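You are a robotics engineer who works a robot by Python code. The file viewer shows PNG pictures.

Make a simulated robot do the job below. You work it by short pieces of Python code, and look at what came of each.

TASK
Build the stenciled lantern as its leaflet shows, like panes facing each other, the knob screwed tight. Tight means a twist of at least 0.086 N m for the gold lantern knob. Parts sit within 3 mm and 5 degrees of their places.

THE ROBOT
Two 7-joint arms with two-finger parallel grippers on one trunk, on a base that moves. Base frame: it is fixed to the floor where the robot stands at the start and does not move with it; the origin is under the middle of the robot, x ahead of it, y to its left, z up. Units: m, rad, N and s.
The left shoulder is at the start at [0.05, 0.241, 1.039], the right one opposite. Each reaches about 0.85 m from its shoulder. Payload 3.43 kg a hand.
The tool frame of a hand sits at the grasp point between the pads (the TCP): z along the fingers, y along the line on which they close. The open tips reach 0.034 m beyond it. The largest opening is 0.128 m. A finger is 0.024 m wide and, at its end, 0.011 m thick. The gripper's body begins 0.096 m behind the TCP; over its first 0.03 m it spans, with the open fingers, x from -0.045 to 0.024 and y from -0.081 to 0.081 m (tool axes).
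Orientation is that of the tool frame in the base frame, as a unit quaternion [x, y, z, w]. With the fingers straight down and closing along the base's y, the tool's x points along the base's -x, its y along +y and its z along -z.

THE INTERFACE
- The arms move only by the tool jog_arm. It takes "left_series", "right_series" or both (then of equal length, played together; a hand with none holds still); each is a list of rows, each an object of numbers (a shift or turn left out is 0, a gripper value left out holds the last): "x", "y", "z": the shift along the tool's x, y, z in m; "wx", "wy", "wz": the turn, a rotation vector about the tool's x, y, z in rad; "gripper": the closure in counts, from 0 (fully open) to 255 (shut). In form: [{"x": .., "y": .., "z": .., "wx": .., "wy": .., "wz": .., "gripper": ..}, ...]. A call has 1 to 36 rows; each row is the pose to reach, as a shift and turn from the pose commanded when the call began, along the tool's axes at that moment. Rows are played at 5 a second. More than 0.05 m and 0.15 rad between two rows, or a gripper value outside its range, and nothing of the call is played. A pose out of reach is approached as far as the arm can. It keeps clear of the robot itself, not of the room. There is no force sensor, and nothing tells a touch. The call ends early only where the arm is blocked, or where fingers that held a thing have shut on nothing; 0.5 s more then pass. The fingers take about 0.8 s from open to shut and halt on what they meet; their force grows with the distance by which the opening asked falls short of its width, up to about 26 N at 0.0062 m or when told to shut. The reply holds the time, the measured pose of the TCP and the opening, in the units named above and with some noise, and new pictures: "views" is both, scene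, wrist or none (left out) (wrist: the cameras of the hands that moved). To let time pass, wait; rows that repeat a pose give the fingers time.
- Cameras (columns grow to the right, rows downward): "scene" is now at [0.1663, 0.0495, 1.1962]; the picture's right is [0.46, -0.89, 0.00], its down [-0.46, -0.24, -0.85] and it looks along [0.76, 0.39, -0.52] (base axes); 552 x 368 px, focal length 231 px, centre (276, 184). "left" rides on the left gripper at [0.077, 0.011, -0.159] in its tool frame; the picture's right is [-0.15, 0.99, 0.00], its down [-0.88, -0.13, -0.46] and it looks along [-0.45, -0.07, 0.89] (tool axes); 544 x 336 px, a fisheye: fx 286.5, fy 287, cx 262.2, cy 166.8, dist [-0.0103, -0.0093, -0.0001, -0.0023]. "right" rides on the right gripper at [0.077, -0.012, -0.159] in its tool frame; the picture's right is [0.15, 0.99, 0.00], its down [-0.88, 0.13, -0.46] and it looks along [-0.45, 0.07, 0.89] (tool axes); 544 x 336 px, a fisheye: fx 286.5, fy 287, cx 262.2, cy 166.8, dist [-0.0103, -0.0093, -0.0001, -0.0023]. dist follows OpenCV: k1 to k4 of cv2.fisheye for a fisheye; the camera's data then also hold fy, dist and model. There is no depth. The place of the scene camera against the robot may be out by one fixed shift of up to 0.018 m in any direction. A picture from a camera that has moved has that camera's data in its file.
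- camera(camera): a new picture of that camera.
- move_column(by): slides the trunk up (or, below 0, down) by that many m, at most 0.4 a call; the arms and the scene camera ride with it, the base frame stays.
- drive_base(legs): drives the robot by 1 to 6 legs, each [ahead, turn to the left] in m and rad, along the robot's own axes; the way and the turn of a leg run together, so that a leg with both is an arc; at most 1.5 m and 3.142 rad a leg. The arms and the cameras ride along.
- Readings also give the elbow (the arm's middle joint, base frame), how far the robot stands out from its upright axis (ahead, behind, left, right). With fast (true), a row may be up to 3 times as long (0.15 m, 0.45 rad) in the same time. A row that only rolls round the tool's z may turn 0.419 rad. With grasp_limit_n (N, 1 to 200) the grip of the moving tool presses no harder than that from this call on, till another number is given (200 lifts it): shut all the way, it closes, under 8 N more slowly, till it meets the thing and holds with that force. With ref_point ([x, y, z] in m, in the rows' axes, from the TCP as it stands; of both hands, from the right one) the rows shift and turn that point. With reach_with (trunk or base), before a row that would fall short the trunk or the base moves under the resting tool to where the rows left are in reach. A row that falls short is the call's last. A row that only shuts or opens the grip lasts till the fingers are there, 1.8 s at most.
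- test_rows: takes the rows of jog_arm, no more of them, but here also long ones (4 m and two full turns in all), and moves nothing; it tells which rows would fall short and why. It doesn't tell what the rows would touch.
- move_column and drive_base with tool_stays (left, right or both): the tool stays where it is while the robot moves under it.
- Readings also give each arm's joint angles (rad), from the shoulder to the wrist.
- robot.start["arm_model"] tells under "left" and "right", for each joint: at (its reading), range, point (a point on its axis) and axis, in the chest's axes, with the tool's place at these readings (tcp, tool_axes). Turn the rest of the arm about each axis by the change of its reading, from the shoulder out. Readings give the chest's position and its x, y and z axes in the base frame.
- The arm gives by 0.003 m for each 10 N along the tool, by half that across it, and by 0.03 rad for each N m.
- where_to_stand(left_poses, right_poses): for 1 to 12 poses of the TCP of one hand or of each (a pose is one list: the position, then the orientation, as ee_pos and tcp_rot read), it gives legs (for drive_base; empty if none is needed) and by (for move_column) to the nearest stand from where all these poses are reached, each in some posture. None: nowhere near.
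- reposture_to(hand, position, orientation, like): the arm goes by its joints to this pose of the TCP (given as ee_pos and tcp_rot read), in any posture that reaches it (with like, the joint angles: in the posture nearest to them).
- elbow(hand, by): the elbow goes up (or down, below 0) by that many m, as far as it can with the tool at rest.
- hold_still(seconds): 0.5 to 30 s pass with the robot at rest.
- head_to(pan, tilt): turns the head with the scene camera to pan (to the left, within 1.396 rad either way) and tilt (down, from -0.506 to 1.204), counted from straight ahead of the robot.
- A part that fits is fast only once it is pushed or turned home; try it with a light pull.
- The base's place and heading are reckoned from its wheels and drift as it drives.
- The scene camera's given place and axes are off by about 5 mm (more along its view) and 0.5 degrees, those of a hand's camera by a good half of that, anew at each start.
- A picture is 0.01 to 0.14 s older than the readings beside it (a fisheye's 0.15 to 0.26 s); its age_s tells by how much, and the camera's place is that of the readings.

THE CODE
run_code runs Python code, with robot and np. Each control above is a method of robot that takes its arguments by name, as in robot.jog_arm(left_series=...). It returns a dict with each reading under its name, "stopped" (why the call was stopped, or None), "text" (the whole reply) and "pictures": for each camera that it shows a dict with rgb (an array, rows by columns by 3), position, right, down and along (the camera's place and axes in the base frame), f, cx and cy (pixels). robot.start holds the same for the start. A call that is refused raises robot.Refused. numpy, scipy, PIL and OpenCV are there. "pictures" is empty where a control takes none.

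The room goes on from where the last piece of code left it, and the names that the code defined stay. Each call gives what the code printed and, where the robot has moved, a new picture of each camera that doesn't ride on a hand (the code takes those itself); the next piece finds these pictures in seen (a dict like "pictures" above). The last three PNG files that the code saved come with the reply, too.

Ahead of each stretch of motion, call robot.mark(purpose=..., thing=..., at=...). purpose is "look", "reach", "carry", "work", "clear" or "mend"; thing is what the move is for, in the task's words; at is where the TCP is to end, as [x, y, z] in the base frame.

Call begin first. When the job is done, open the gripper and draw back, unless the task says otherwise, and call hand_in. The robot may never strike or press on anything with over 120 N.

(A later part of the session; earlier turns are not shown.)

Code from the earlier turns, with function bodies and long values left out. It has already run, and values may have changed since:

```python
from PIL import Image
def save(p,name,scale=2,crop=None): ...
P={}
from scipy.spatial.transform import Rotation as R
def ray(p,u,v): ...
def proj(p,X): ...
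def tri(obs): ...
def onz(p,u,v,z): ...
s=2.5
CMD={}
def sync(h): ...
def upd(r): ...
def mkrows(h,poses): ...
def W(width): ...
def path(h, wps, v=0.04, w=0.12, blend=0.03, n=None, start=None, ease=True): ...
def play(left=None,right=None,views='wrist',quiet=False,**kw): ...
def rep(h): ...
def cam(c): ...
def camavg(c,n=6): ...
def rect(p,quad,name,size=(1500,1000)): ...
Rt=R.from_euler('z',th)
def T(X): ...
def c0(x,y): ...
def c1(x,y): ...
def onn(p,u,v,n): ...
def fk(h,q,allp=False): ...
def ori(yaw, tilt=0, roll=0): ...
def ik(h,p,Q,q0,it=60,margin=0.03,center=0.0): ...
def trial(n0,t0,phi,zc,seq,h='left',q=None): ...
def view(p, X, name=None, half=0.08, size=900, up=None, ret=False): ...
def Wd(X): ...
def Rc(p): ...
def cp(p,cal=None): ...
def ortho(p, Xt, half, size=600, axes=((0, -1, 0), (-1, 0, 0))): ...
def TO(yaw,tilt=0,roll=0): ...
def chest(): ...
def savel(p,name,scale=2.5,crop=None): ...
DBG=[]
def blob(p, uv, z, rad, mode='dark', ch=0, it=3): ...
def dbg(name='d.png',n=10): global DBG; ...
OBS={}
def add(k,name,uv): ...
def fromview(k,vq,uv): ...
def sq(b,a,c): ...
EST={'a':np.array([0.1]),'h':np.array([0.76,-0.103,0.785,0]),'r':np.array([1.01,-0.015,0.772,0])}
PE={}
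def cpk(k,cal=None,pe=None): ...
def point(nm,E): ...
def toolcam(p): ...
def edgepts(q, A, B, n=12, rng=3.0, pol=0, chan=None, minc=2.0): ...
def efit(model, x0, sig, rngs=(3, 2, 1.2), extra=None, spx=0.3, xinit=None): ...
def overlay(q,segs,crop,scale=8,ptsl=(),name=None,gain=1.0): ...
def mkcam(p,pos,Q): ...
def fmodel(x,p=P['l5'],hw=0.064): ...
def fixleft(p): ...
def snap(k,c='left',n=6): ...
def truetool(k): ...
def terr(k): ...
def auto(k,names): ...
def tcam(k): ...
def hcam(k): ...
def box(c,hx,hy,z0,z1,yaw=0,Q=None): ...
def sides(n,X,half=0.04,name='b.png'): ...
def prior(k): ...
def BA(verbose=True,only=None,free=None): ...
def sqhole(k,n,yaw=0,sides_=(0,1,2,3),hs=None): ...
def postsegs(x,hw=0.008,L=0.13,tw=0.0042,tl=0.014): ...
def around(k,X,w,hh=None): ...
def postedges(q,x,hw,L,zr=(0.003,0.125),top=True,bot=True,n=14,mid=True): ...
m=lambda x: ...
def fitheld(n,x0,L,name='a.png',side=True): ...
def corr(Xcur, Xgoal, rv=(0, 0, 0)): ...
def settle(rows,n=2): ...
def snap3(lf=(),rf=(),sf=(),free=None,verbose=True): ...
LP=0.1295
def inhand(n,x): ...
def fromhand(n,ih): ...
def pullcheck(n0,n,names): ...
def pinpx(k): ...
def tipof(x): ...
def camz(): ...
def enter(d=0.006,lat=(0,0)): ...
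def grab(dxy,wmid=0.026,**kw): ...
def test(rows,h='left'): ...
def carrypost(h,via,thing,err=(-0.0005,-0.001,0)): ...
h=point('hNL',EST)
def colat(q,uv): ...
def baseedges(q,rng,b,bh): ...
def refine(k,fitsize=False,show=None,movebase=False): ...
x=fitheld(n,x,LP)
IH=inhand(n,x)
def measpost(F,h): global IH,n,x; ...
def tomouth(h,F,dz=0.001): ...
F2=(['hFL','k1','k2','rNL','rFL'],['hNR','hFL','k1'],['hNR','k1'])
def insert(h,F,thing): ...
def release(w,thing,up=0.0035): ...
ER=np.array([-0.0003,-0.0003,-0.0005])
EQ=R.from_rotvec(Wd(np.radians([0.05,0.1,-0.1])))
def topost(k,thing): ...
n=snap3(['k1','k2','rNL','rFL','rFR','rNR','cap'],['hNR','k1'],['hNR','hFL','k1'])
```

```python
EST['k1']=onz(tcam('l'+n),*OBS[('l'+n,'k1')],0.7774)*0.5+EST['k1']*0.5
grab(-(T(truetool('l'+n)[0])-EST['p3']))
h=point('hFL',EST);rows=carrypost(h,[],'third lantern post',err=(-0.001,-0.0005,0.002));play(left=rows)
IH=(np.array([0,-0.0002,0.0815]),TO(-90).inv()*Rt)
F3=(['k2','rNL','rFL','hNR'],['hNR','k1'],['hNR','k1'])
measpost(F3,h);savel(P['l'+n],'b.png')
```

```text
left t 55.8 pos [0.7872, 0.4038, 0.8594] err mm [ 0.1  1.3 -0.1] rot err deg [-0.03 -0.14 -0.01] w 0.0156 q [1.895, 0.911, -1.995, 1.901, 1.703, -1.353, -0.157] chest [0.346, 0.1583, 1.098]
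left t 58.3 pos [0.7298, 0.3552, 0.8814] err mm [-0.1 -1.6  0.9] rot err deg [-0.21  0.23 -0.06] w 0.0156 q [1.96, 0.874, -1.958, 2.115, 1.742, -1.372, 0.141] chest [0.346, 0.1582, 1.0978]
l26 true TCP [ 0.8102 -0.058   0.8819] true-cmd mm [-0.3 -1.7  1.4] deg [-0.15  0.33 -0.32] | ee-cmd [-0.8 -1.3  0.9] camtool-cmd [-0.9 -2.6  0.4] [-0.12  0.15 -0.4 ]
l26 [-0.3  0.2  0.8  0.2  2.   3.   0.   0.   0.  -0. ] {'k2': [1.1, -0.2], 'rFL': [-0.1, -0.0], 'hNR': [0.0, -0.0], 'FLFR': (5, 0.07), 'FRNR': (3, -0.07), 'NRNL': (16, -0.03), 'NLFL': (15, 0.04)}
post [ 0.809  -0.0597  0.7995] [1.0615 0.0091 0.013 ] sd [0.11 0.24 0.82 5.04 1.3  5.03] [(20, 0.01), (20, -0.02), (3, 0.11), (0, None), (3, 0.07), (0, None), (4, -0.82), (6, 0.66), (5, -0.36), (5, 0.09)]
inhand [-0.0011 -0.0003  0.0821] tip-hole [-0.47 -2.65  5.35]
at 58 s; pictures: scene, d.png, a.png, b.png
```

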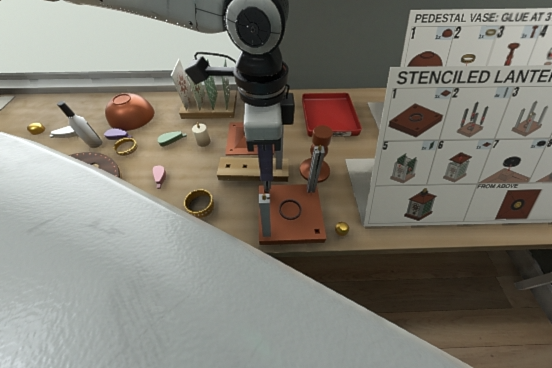

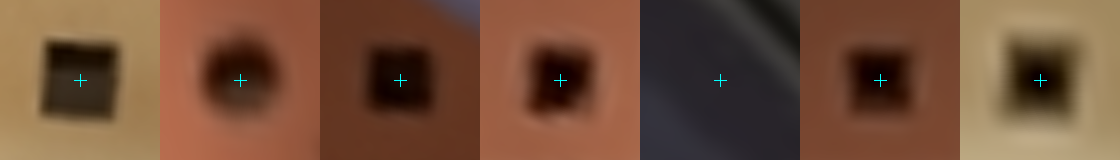

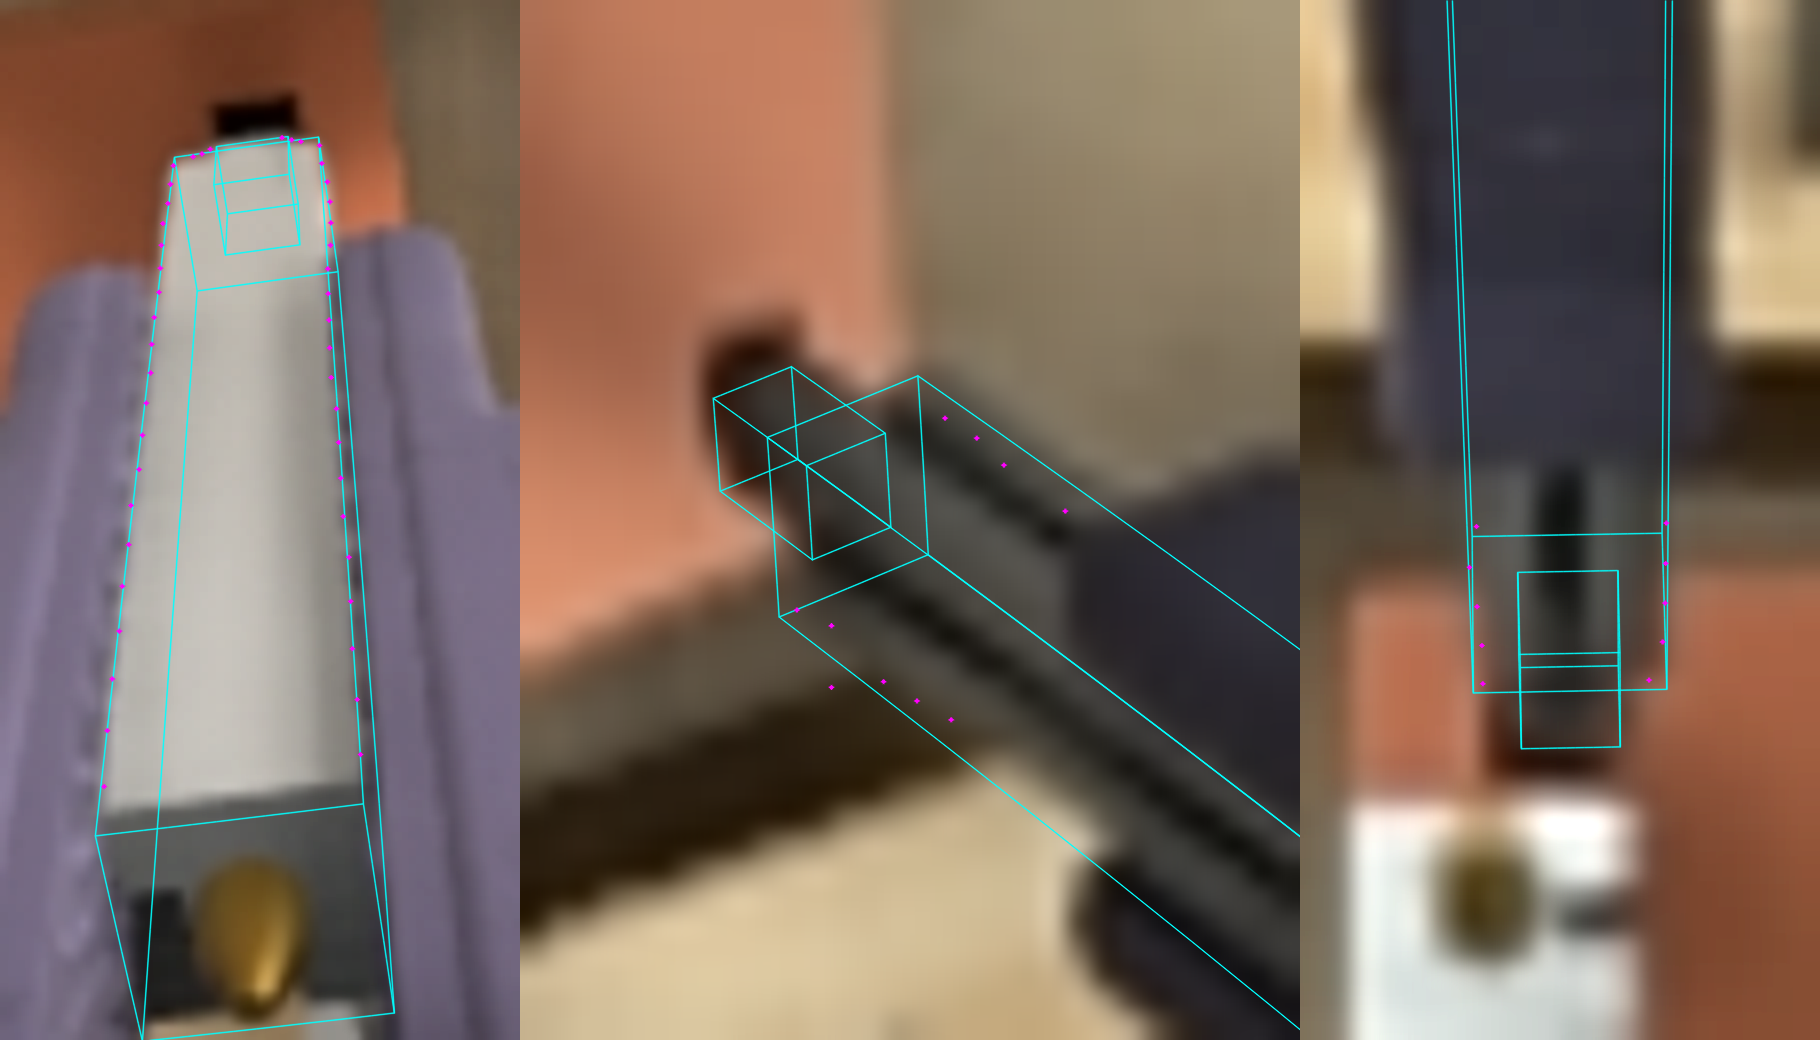

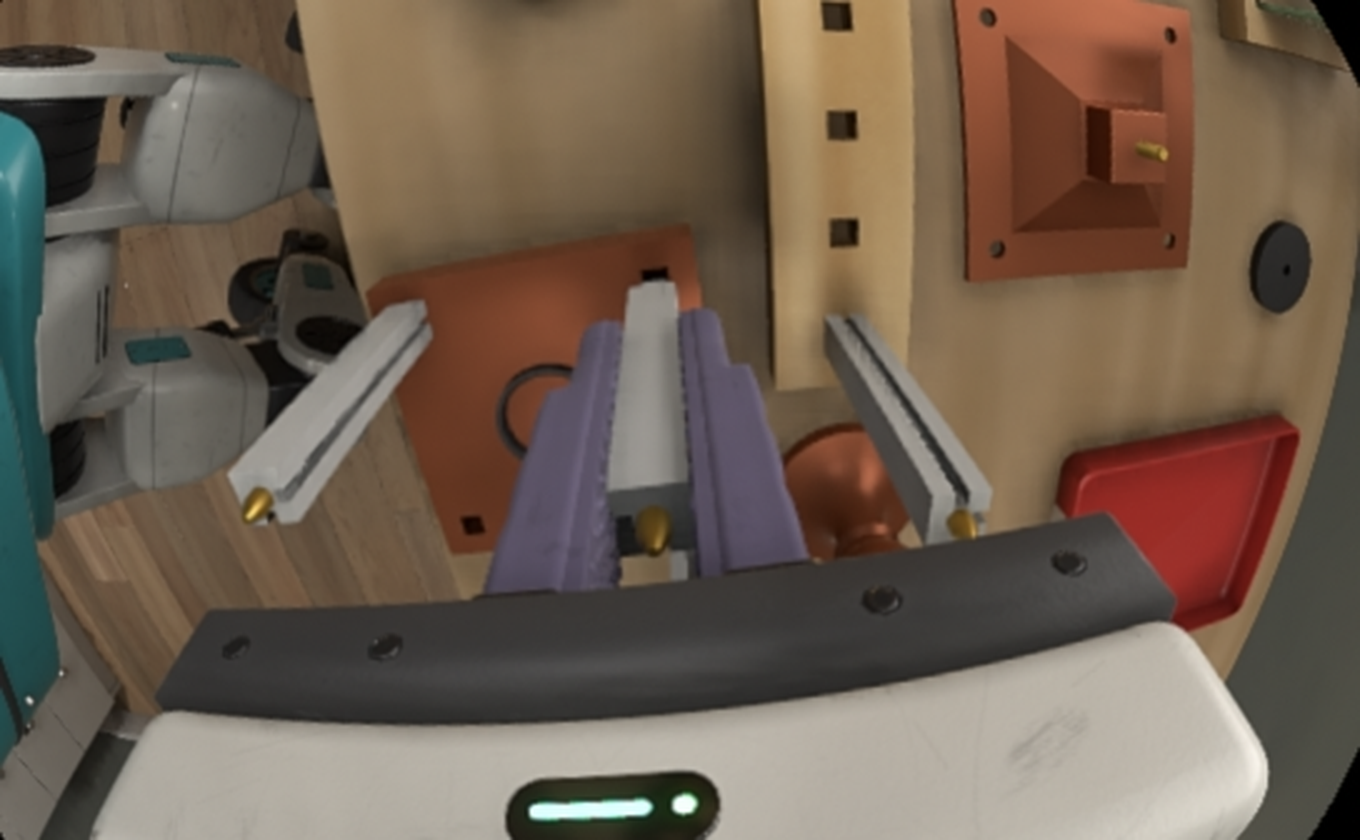

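```python
OBS.pop(('r'+n,'k1'));OBS.pop(('l'+n,'k2'));auto('l'+n,['rNR','rFR','cap']);BA(only=['r'+n,'l'+n]);refine('l'+n)
x=fitheld(n,fromhand(n,(np.array([-0.0015,-0.0002,0.081]),TO(-90).inv()*Rt)),LP);IH=inhand(n,x);print(IH[0],(tipof(x)-h)*1e3)
F3=(['rNR','rFR','cap','rFL','hNR'],['hNR'],['hNR','k1'])
if abs(x[3:]).max()<0.012: tomouth(h,F3,0.0015)
```

```text
cost 11.4 25
r26 1 rms px 0.07 [ 0.4  0.4  0.3  2.3 -1.6 -0.6]
l26 5 rms px 0.09 [-0.6  0.2  0.5 -0.3  0.6  2.8]
l26 [-0.7  0.1  0.5  0.   0.5  3.  -0.   0.  -0.  -0. ] {'rFL': [-0.1, -0.1], 'hNR': [0.0, -0.0], 'rNR': [0.1, 0.1], 'rFR': [-0.0, 0.1], 'cap': [0.1, -0.0], 'FLFR': (5, -0.05), 'FRNR': (3, -0.09), 'NRNL': (16, -0.05), 'NLFL': (15, -0.02)}
post [ 0.8088 -0.0601  0.7982] [0.5134 0.0205 0.0602] sd [0.11 0.18 0.59 2.32 1.14 4.98] [(20, -0.11), (20, 0.08), (3, 0.02), (3, 0.15), (3, 0.14), (3, -0.0), (2, -0.04), (3, 0.18), (5, -0.18), (5, 0.23)]
[-0.0014 -0.0003  0.0832] [-0.6459 -3.1636  4.0157]
l27 true TCP [ 0.8111 -0.0543  0.8787] true-cmd mm [ 0.  -2.   0.7] deg [-0.2   0.15 -0.24] | ee-cmd [ 1.4 -1.   0.9] camtool-cmd [ 0.5 -1.6  0.4] [-0.15  0.12 -0.29]
l27 [-0.3 -0.9  0.3  0.   0.1  1.2  0.   0.   0.   0. ] {'rNR': [0.1, 0.0], 'rFR': [0.0, 0.0], 'cap': [0.0, -0.0], 'rFL': [-0.1, -0.1], 'hNR': [0.0, -0.0], 'FLFR': (4, -0.01), 'FRNR': (3, -0.04), 'NRNL': (16, -0.07), 'NLFL': (18, 0.05)}
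post [ 0.8106 -0.0568  0.7955] [ 0.0029 -0.0401  0.0787] sd [0.11 0.18 0.51 2.   1.14 4.66] [(20, -0.08), (20, 0.05), (3, -0.21), (3, 0.14), (3, 0.22), (3, -0.02), (3, -0.21), (3, 0.19), (4, 0.12), (5, 0.4)]
inhand [-0.0013 -0.0003  0.0833] tip-hole [1.17 0.03 1.27]
at 59 s; pictures: scene, d.png, a.png
```

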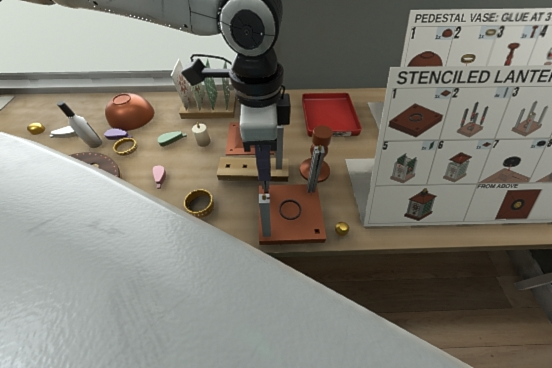

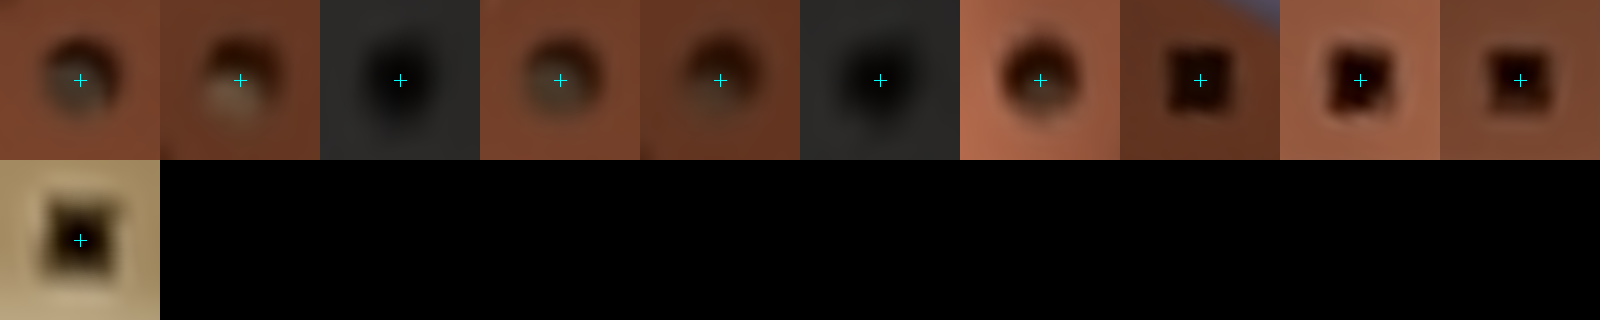

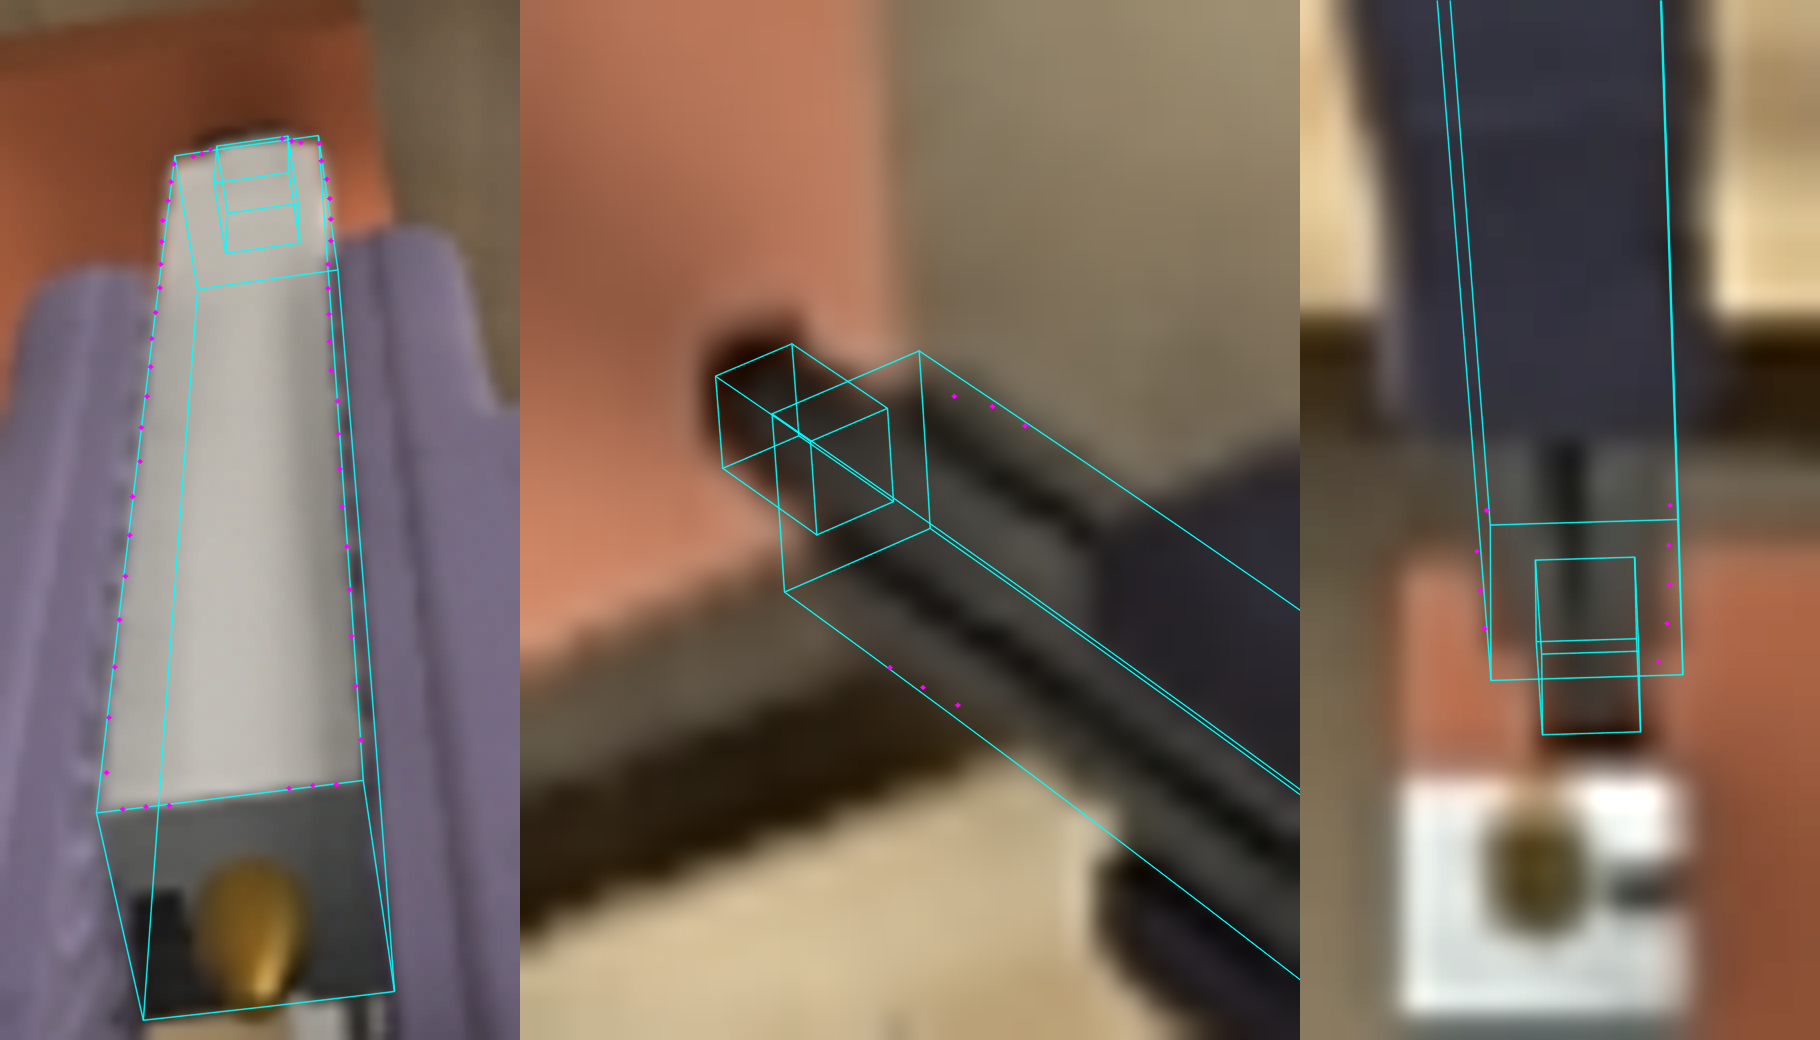

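```python
def dbg(name='d.png',n=10,show=False):
    global DBG,LASTD
    if DBG:
        ims=DBG+[np.zeros_like(DBG[0])]*((-len(DBG))%n if len(DBG)>n else 0)
        LASTD=Image.fromarray(np.vstack([np.hstack(ims[i:i+n]) for i in range(0,len(ims),n)]))
    if show: LASTD.save(name)
    DBG=[]
print(insert(h,F3,'third lantern post'))
```

```text
l28 true TCP [ 0.8109 -0.0544  0.8782] true-cmd mm [ 0.7 -2.1  0.3] deg [-0.16  0.08 -0.13] | ee-cmd [-0.8 -1.   2. ] camtool-cmd [-0.2 -2.4 -0.3] [-0.15  0.14 -0.21]
l28 [ 0.4  0.8  0.7  0.3 -0.6  1.3 -0.  -0.  -0.  -0. ] {'rNR': [0.2, 0.1], 'rFR': [-0.0, 0.1], 'cap': [-0.0, -0.0], 'rFL': [-0.1, -0.1], 'hNR': [0.0, -0.0], 'FLFR': (4, -0.01), 'FRNR': (3, -0.03), 'NRNL': (16, -0.05), 'NLFL': (17, 0.02)}
post [ 0.8107 -0.0563  0.7958] [-0.0645 -0.0376  0.1366] sd [0.11 0.19 0.56 2.12 1.18 4.69] [(20, -0.16), (20, 0.13), (3, -0.35), (3, 0.14), (3, 0.35), (3, -0.05), (3, 0.16), (4, 0.53), (5, 0.14), (5, 0.35)]
inhand [-0.001  -0.0002  0.0825] tip-hole [1.23 0.49 1.63]
l29 true TCP [ 0.8094 -0.0542  0.8784] true-cmd mm [ 0.2 -1.5  0.4] deg [-0.14  0.18 -0.2 ] | ee-cmd [ 0.2 -0.7  2.1] camtool-cmd [ 0.9 -2.2 -0.3] [-0.15  0.16 -0.22]
l29 [-1.   0.   0.7  0.4  0.1  0.6  0.   0.   0.  -0. ] {'rNR': [0.1, 0.0], 'rFR': [0.1, -0.0], 'cap': [0.0, 0.1], 'rFL': [-0.1, -0.1], 'hNR': [0.0, -0.0], 'FLFR': (4, 0.04), 'FRNR': (2, -0.02), 'NRNL': (16, -0.02), 'NLFL': (17, 0.05)}
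post [ 0.8089 -0.0564  0.7957] [-0.0645  0.0154  0.085 ] sd [0.11 0.17 0.5  1.98 1.14 4.66] [(20, -0.12), (20, 0.1), (3, -0.29), (3, 0.14), (3, 0.23), (3, -0.04), (5, 0.05), (3, 0.21), (4, 0.05), (5, 0.33)]
inhand [-0.0011 -0.0003  0.0827] tip-hole [-0.58  0.4   1.48]
enter: asked 0.005982861191716034 went 0.0051 0.0082
left t 62.4 pos [0.7276, 0.3577, 0.8618] err mm [ 0.6 -1.6  3.8] rot err deg [-0.12 -0.37 -0.11] w 0.0156 q [1.916, 0.895, -1.979, 2.14, 1.676, -1.332, 0.154] chest [0.3456, 0.1581, 1.098]
l30 true TCP [ 0.8089 -0.0543  0.8606] true-cmd mm [-0.3 -1.6  2.7] deg [-0.3  -0.26 -0.2 ] | ee-cmd [-0.2 -1.7  3.8] camtool-cmd [-1.5 -0.3  2.5] [-0.19 -0.17 -0.26]
l30 [ 1.4 -0.5  0.1 -0.5 -1.8  1.2 -0.  -0.  -0.  -0. ] {'rNR': [0.1, 0.1], 'rFR': [-0.0, 0.1], 'cap': [0.1, -0.0], 'rFL': [-0.1, -0.1], 'hNR': [0.1, -0.0], 'FLFR': (3, -0.03), 'FRNR': (6, 0.02), 'NRNL': (14, -0.06), 'NLFL': (17, 0.01)}
post [ 0.809 -0.057  0.778] [-0.371  -0.3499  0.0542] sd [0.11 0.17 0.51 1.88 1.19 4.65] [(20, -0.13), (20, 0.1), (3, -0.18), (3, 0.15), (3, 0.13), (3, -0.04), (6, 0.14), (6, 0.52), (5, 0.06), (5, 0.31)]
inhand [-0.0015 -0.0003  0.0827] tip-hole [ -0.33  -0.3  -16.17]
shoulder-hole [-0.4132 -0.2091 -2.6752]
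True
at 62 s; pictures: scene, a.png
```

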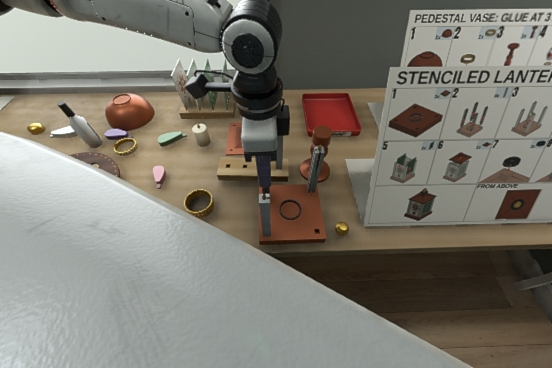

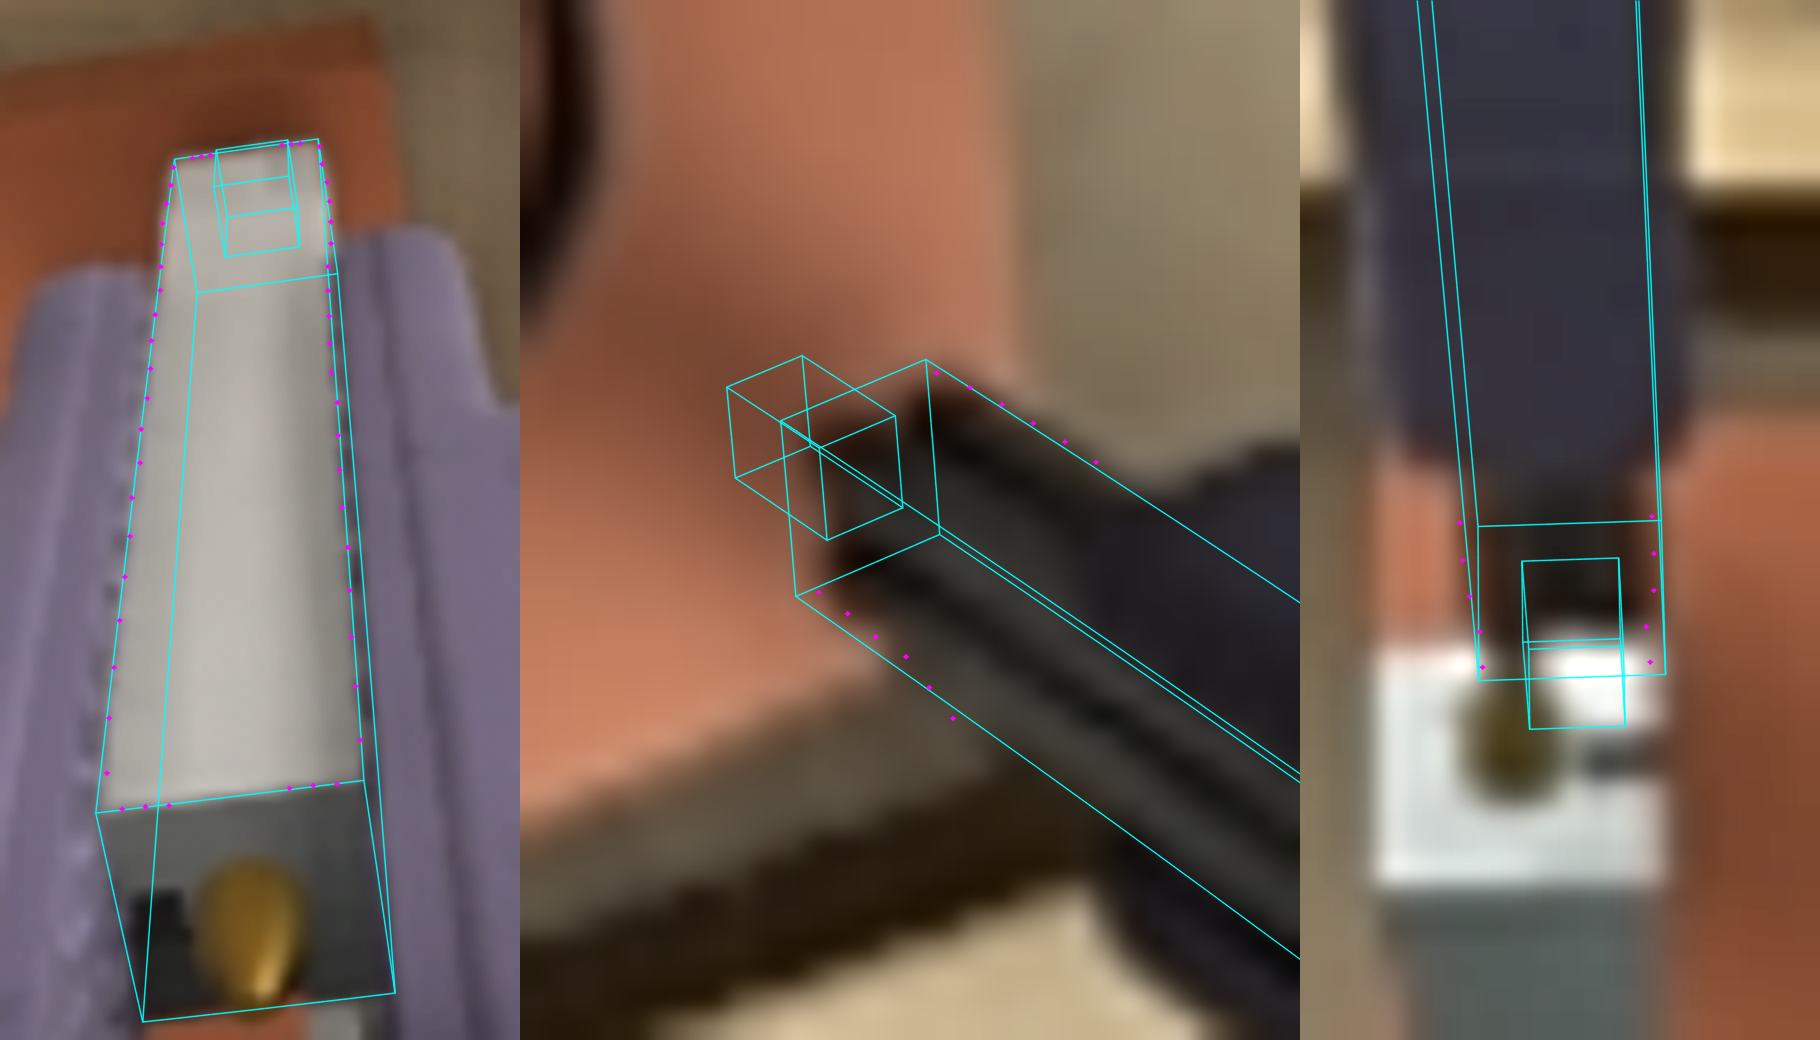

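```python
release(0.032,'third lantern post');ER=np.array([0.0005,-0.0008,-0.0005]);topost('p4','fourth lantern post')
n=snap3(['rFR','rNR','cap'],['hNR'],['hNR','k1'],verbose=False);refine('l'+n)
d=T(truetool('l'+n)[0])-EST['p4'];print('TCP-post',d*1e3);savel(P['l'+n],'c.png')
assert abs(d[:2]).max()<0.004
grab(-d*0.8)
h=point('hNR',EST);rows=carrypost(h,[(0.85,-0.105),(0.752,-0.108)],'fourth lantern post',err=(-0.001,-0.0015,0.002))
if 'every row' in test(rows)['text']:
    play(left=rows)
    F4=(['rNR','rFR'],['k2'],['k1'])
    n=snap3(*F4,verbose=False);refine('l'+n);savel(P['l'+n],'b.png');dbg(show=True)
```

```text
TEST every row is in reach
left t 66.2 pos [0.8066, 0.363, 0.8588] err mm [ 0.1 -2.1 -0.7] rot err deg [-0.1   0.17 -0.01] w 0.0318 q [1.868, 0.766, -1.969, 1.808, 1.738, -1.34, -0.112] chest [0.346, 0.1582, 1.0974]
l31 true TCP [ 0.8791 -0.0893  0.8585] true-cmd mm [-1.8 -1.9 -1. ] deg [ 0.06  0.15 -0.09] | ee-cmd [-0.9 -1.9 -0.7] camtool-cmd [-2.  -1.9 -0.9] [ 0.05  0.14 -0.1 ]
l31 [-0.1 -0.3  0.1  0.4 -0.1  1.5  0.   0.   0.   0. ] {'rFR': [0.0, -0.0], 'rNR': [0.2, -0.2], 'cap': [-0.1, -0.0], 'FLFR': (13, 0.05), 'FRNR': (14, 0.1), 'NRNL': (11, -0.08), 'NLFL': (19, -0.18)}
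TCP-post [ -2.5764  -1.3431 -51.4935]
left t 67.1 pos [0.8064, 0.3663, 0.8586] err mm [-1.3 -0.7 -0.9] rot err deg [-0.1   0.17 -0.01] w 0.0157 q [1.866, 0.77, -1.969, 1.805, 1.738, -1.342, -0.119] chest [0.346, 0.1583, 1.0974]
TEST every row is in reach
left t 70.4 pos [0.6926, 0.2218, 0.8799] err mm [-0.4  1.  -0.6] rot err deg [ 0.25  0.1  -0.21] w 0.0157 q [1.934, 0.438, -1.881, 2.079, 1.792, -1.292, 0.522] chest [0.3467, 0.1568, 1.0993]
l32 true TCP [ 0.7106 -0.155   0.8798] true-cmd mm [ 0.1  0.5 -0.7] deg [ 0.16 -0.1  -0.31] | ee-cmd [ 0.1  1.  -0.6] camtool-cmd [ 0.9  0.7 -0.2] [ 0.18 -0.21 -0.3 ]
l32 [-0.5 -0.9 -1.1 -0.8  0.4  0.9  0.   0.   0.  -0. ] {'rNR': [0.1, -0.1], 'rFR': [-0.0, 0.0], 'FLFR': (16, 0.06), 'FRNR': (13, -0.0), 'NRNL': (18, 0.01)}
at 70 s; pictures: scene, c.png, b.png, d.png
```

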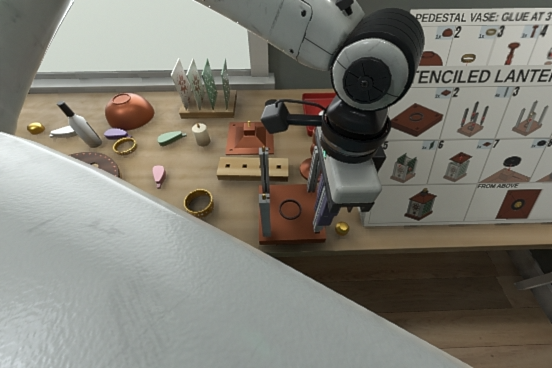

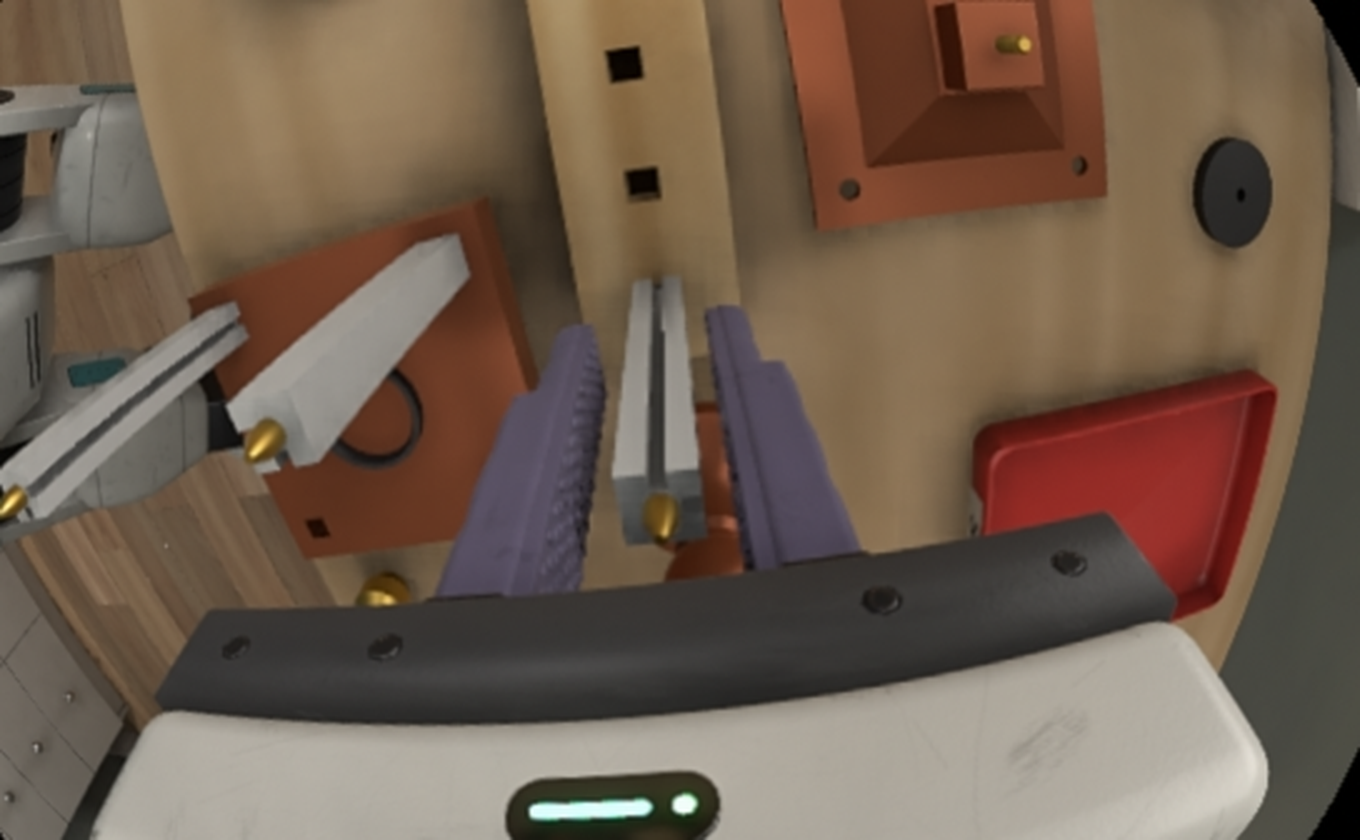

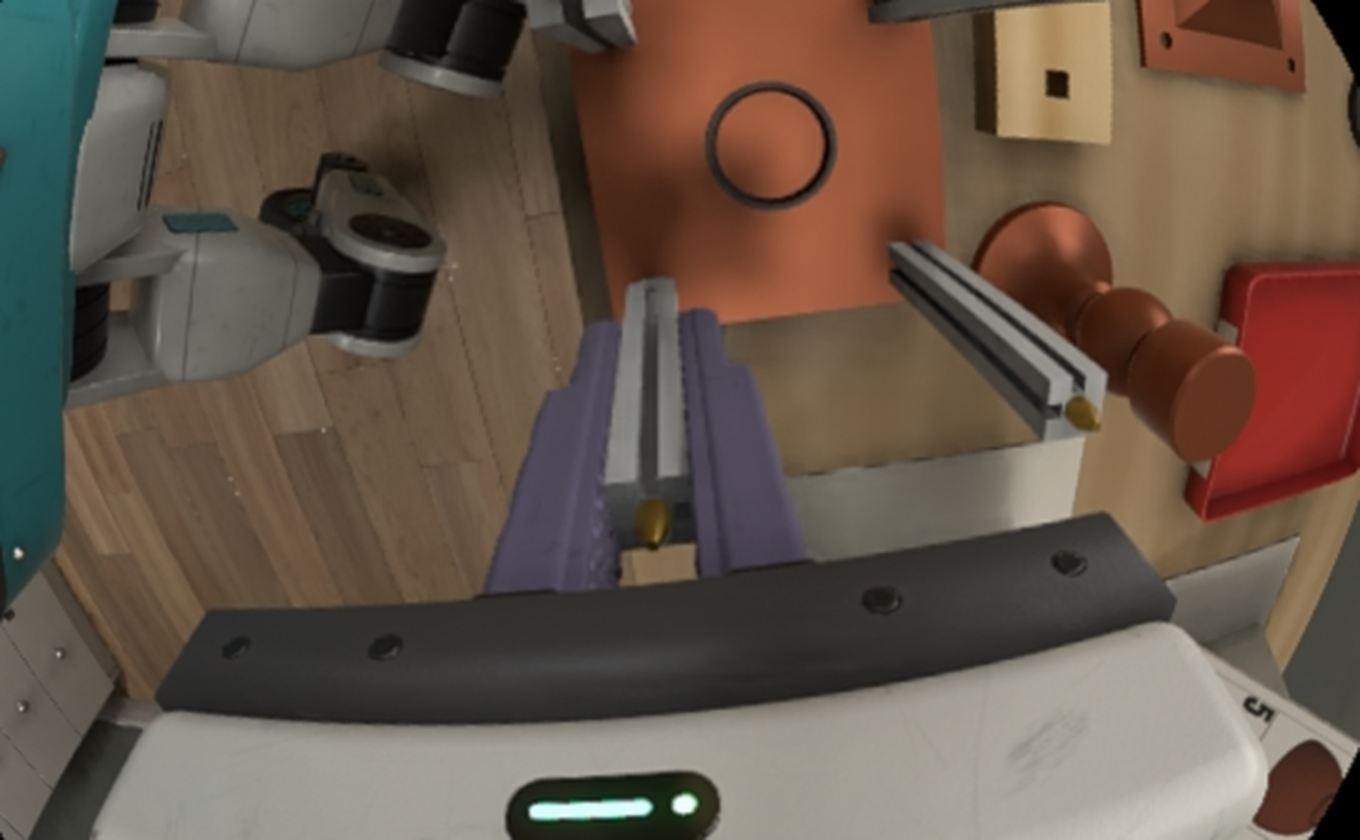

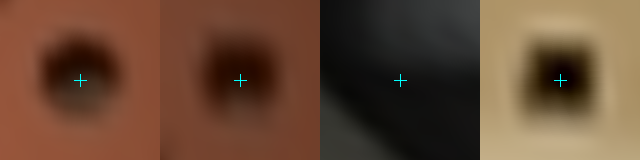

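```python
OBS.pop(('r'+n,'k2'));PE['r'+n]=PE['r31'].copy();refine('r'+n);refine('s'+n)
x=fitheld(n,fromhand(n,(np.array([-0.0005,-0.0002,0.081]),TO(-90).inv()*Rt)),LP,name='b.png');IH=inhand(n,x);print(IH[0],(tipof(x)-h)*1e3)
def measpost(F,h):
    global IH,x,n
    n=snap3(*F,verbose=False);refine('l'+n);refine('r'+n);x=fitheld(n,fromhand(n,IH),LP);IH=inhand(n,x);print('inhand',IH[0],'tip-hole',((tipof(x)-h)*1e3).round(2))
F4=(['rNR','rFR'],[],['k1'])
```

```text
r32 [ 0.6  0.5  0.2  3.1 -1.7 -1.   0.  -0.  -0.   0. ] {'FLFR': (3, 0.27), 'FRNR': (23, -0.01), 'NRNL': (23, 0.06)}
s32 [ 0.2  0.1 -0.1  0.2 -0.1 -0.6  0.  -0.  -0.   0. ] {'k1': [0.1, -0.1], 'FLFR': (14, 0.09), 'FRNR': (2, 0.07), 'NRNL': (22, 0.06), 'NLFL': (4, -0.07)}
post [ 0.7107 -0.1547  0.7983] [ 0.322  -0.2853 -0.0021] sd [0.1  0.14 0.48 1.98 1.18 4.69] [(20, -0.06), (20, 0.04), (3, -0.16), (3, 0.03), (3, 0.2), (3, -0.05), (6, -0.04), (6, -0.04), (5, 0.05), (5, 0.29)]
[ 0.0006 -0.0001  0.081 ] [1.299  2.4307 4.0981]
at 70 s; pictures: b.png
```

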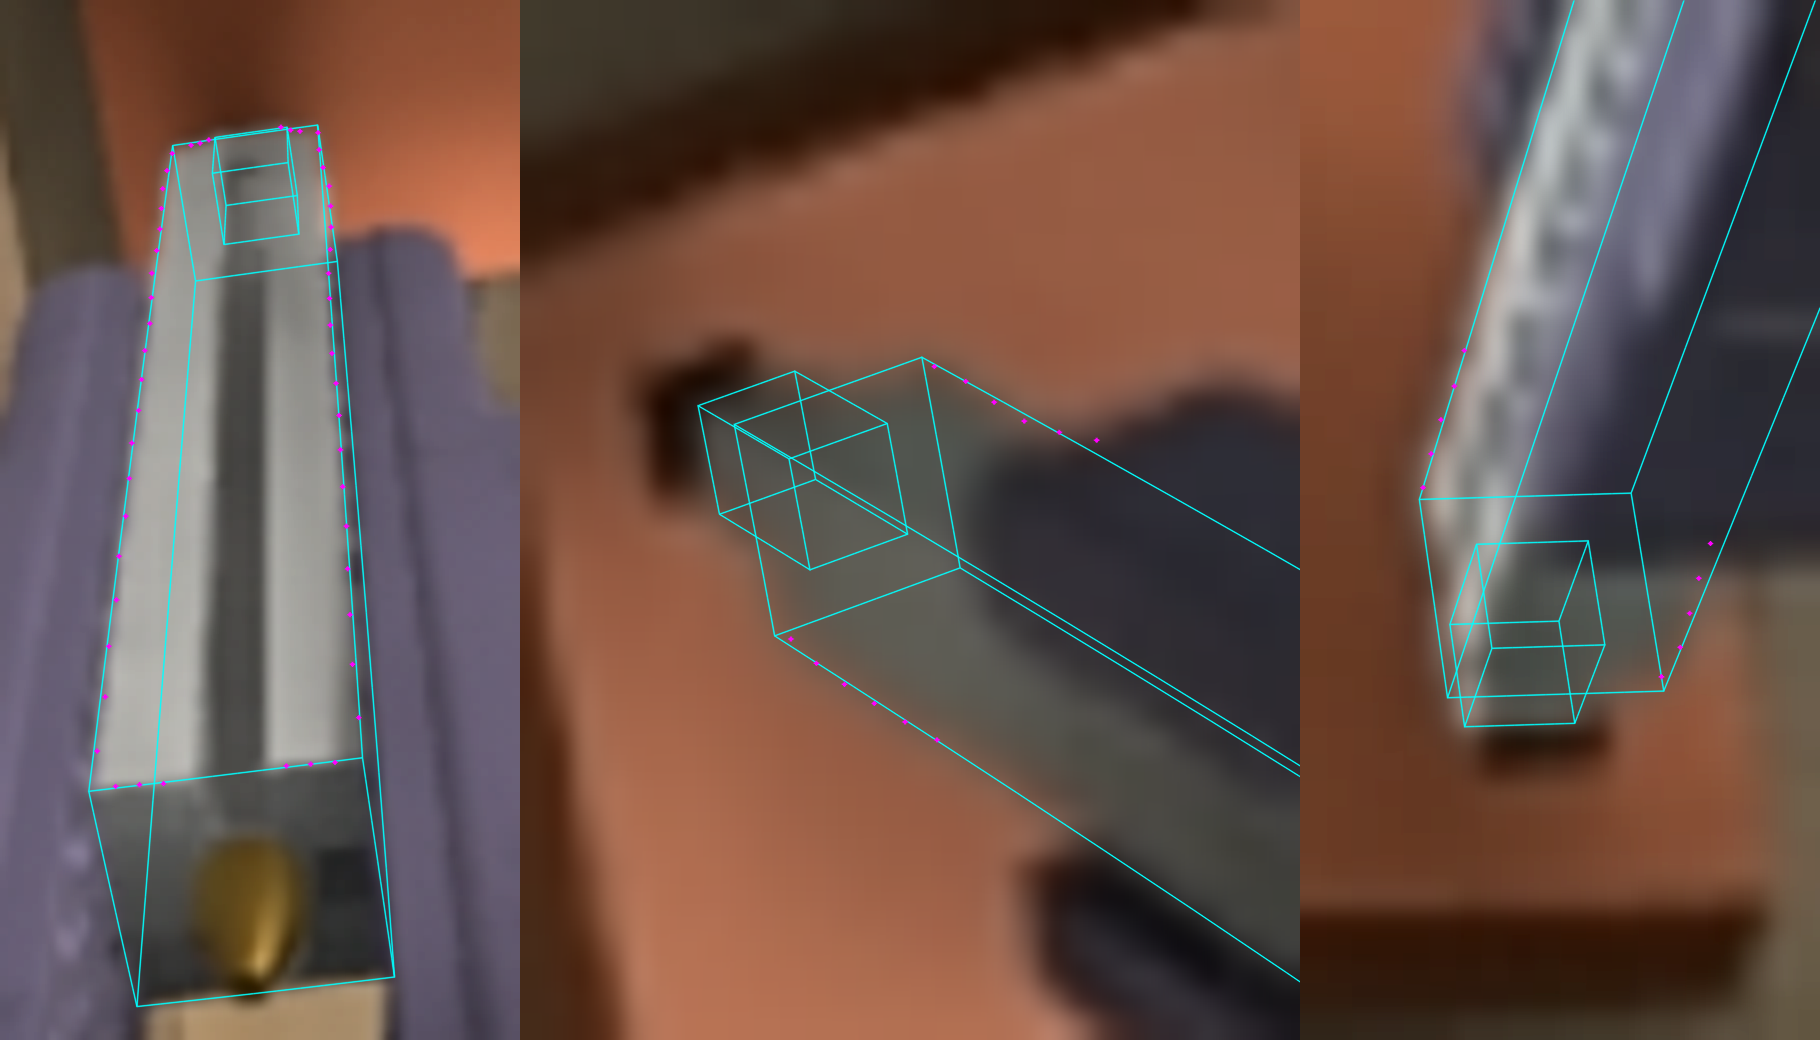

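```python
tomouth(h,F4,0.001);print(insert(h,F4,'fourth lantern post'))
```

```text
l33 true TCP [ 0.7086 -0.158   0.8752] true-cmd mm [-0.6 -0.1 -2.2] deg [ 0.19 -0.32 -0.21] | ee-cmd [ 0.5  1.1 -1.8] camtool-cmd [-1.4 -0.1 -2.6] [ 0.19 -0.23 -0.2 ]
l33 [ 0.4  0.3  1.1  0.2 -0.7 -0.3 -0.  -0.   0.   0. ] {'rNR': [0.1, -0.0], 'rFR': [-0.1, 0.0], 'FLFR': (16, -0.03), 'FRNR': (14, 0.02), 'NRNL': (18, -0.03)}
r33 [ 0.7  0.7  0.1  2.8 -1.3 -1.1  0.  -0.  -0.   0. ] {'FLFR': (6, 0.21), 'FRNR': (23, 0.02), 'NRNL': (23, 0.11)}
post [ 0.7087 -0.1571  0.7952] [ 0.3223 -0.3593  0.0615] sd [0.1  0.14 0.47 1.86 1.19 4.64] [(20, -0.06), (20, 0.07), (3, -0.2), (3, 0.03), (3, 0.25), (3, -0.07), (6, -0.02), (6, 0.07), (5, 0.17), (5, 0.14)]
inhand [ 0.0007 -0.0002  0.0807] tip-hole [-0.69 -0.02  0.99]
l34 true TCP [ 0.7082 -0.158   0.8753] true-cmd mm [-1.6 -0.1 -2.1] deg [ 0.2  -0.26 -0.22] | ee-cmd [-0.   1.1 -1.3] camtool-cmd [-2.  -0.2 -2.2] [ 0.19 -0.25 -0.22]
l34 [ 0.4  0.4 -0.   0.1 -0.1 -0.1 -0.  -0.  -0.   0. ] {'rNR': [0.1, 0.0], 'rFR': [-0.1, 0.0], 'FLFR': (16, -0.03), 'FRNR': (14, -0.01), 'NRNL': (18, 0.0)}
r34 [ 0.7  0.6  0.1  2.9 -1.5 -1.   0.  -0.  -0.   0. ] {'FLFR': (5, 0.21), 'FRNR': (23, -0.01), 'NRNL': (23, 0.1)}
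post [ 0.7087 -0.1571  0.7947] [ 0.2951 -0.3413  0.0796] sd [0.1  0.13 0.46 1.82 1.18 4.61] [(20, -0.07), (20, 0.04), (3, -0.28), (3, 0.04), (3, 0.17), (3, -0.07), (6, -0.04), (6, 0.03), (5, 0.14), (5, 0.2)]
inhand [ 0.0007 -0.0002  0.0806] tip-hole [-0.73  0.03  0.46]
l35 true TCP [ 0.7097 -0.1571  0.8747] true-cmd mm [-0.7  0.9 -2.7] deg [ 0.21 -0.14 -0.39] | ee-cmd [-0.   1.6 -2.4] camtool-cmd [-0.2  1.9 -2.8] [ 0.29 -0.13 -0.33]
l35 [-0.6 -2.2  0.8 -0.9 -1.1  1.1  0.   0.   0.  -0. ] {'rNR': [0.1, -0.1], 'rFR': [0.1, -0.0], 'FLFR': (16, 0.05), 'FRNR': (14, -0.01), 'NRNL': (18, 0.03)}
r35 [ 0.6  0.5  0.2  2.8 -1.8 -0.9  0.  -0.  -0.  -0. ] {'FLFR': (3, 0.22), 'FRNR': (23, -0.01), 'NRNL': (23, 0.08)}
post [ 0.709  -0.1572  0.7947] [ 0.33   -0.3002  0.1282] sd [0.11 0.15 0.48 1.8  1.26 4.86] [(19, -0.07), (20, -0.03), (3, -0.23), (3, 0.01), (3, 0.09), (3, -0.08), (6, -0.23), (6, -0.25), (5, 0.26), (5, 0.2)]
inhand [ 0.0005 -0.0001  0.0809] tip-hole [-0.43 -0.07  0.48]
enter: asked 0.00498385592896516 went 0.0037 0.0048
left t 74.8 pos [0.6939, 0.2185, 0.8601] err mm [-0.2 -0.1  1.7] rot err deg [ 0.56  0.18 -0.06] w 0.0157 q [1.897, 0.414, -1.906, 2.066, 1.747, -1.271, 0.539] chest [0.3464, 0.1571, 1.0994]
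l36 true TCP [ 0.7089 -0.1579  0.8605] true-cmd mm [-1.4  0.1  2.1] deg [ 0.56 -0.24 -0.29] | ee-cmd [-0.2 -0.   1.7] camtool-cmd [-0.8  0.5  2.4] [ 0.59 -0.3  -0.26]
l36 [-0.  -0.8 -0.9 -1.2 -0.6  1.1  0.   0.   0.   0. ] {'rNR': [0.0, -0.1], 'rFR': [0.1, 0.0], 'FLFR': (16, 0.06), 'FRNR': (14, -0.02), 'NRNL': (19, 0.0)}
r36 [ 0.6  0.5  0.2  3.1 -1.6 -1.3  0.  -0.  -0.   0. ] {'FLFR': (3, 0.23), 'FRNR': (23, 0.02), 'NRNL': (23, 0.08)}
post [ 0.7095 -0.1573  0.7796] [ 0.5163 -0.3318  0.1721] sd [0.11 0.15 0.5  1.84 1.17 4.62] [(20, -0.03), (20, -0.02), (3, -0.26), (3, 0.02), (3, 0.06), (3, -0.09), (5, -0.09), (6, 0.14), (5, 0.2), (3, 0.08)]
inhand [ 0.0005 -0.0002  0.0804] tip-hole [  0.08  -0.1  -14.58]
shoulder-hole [ 0.002  -0.2228 -1.0839]
True
at 75 s; pictures: scene, a.png
```

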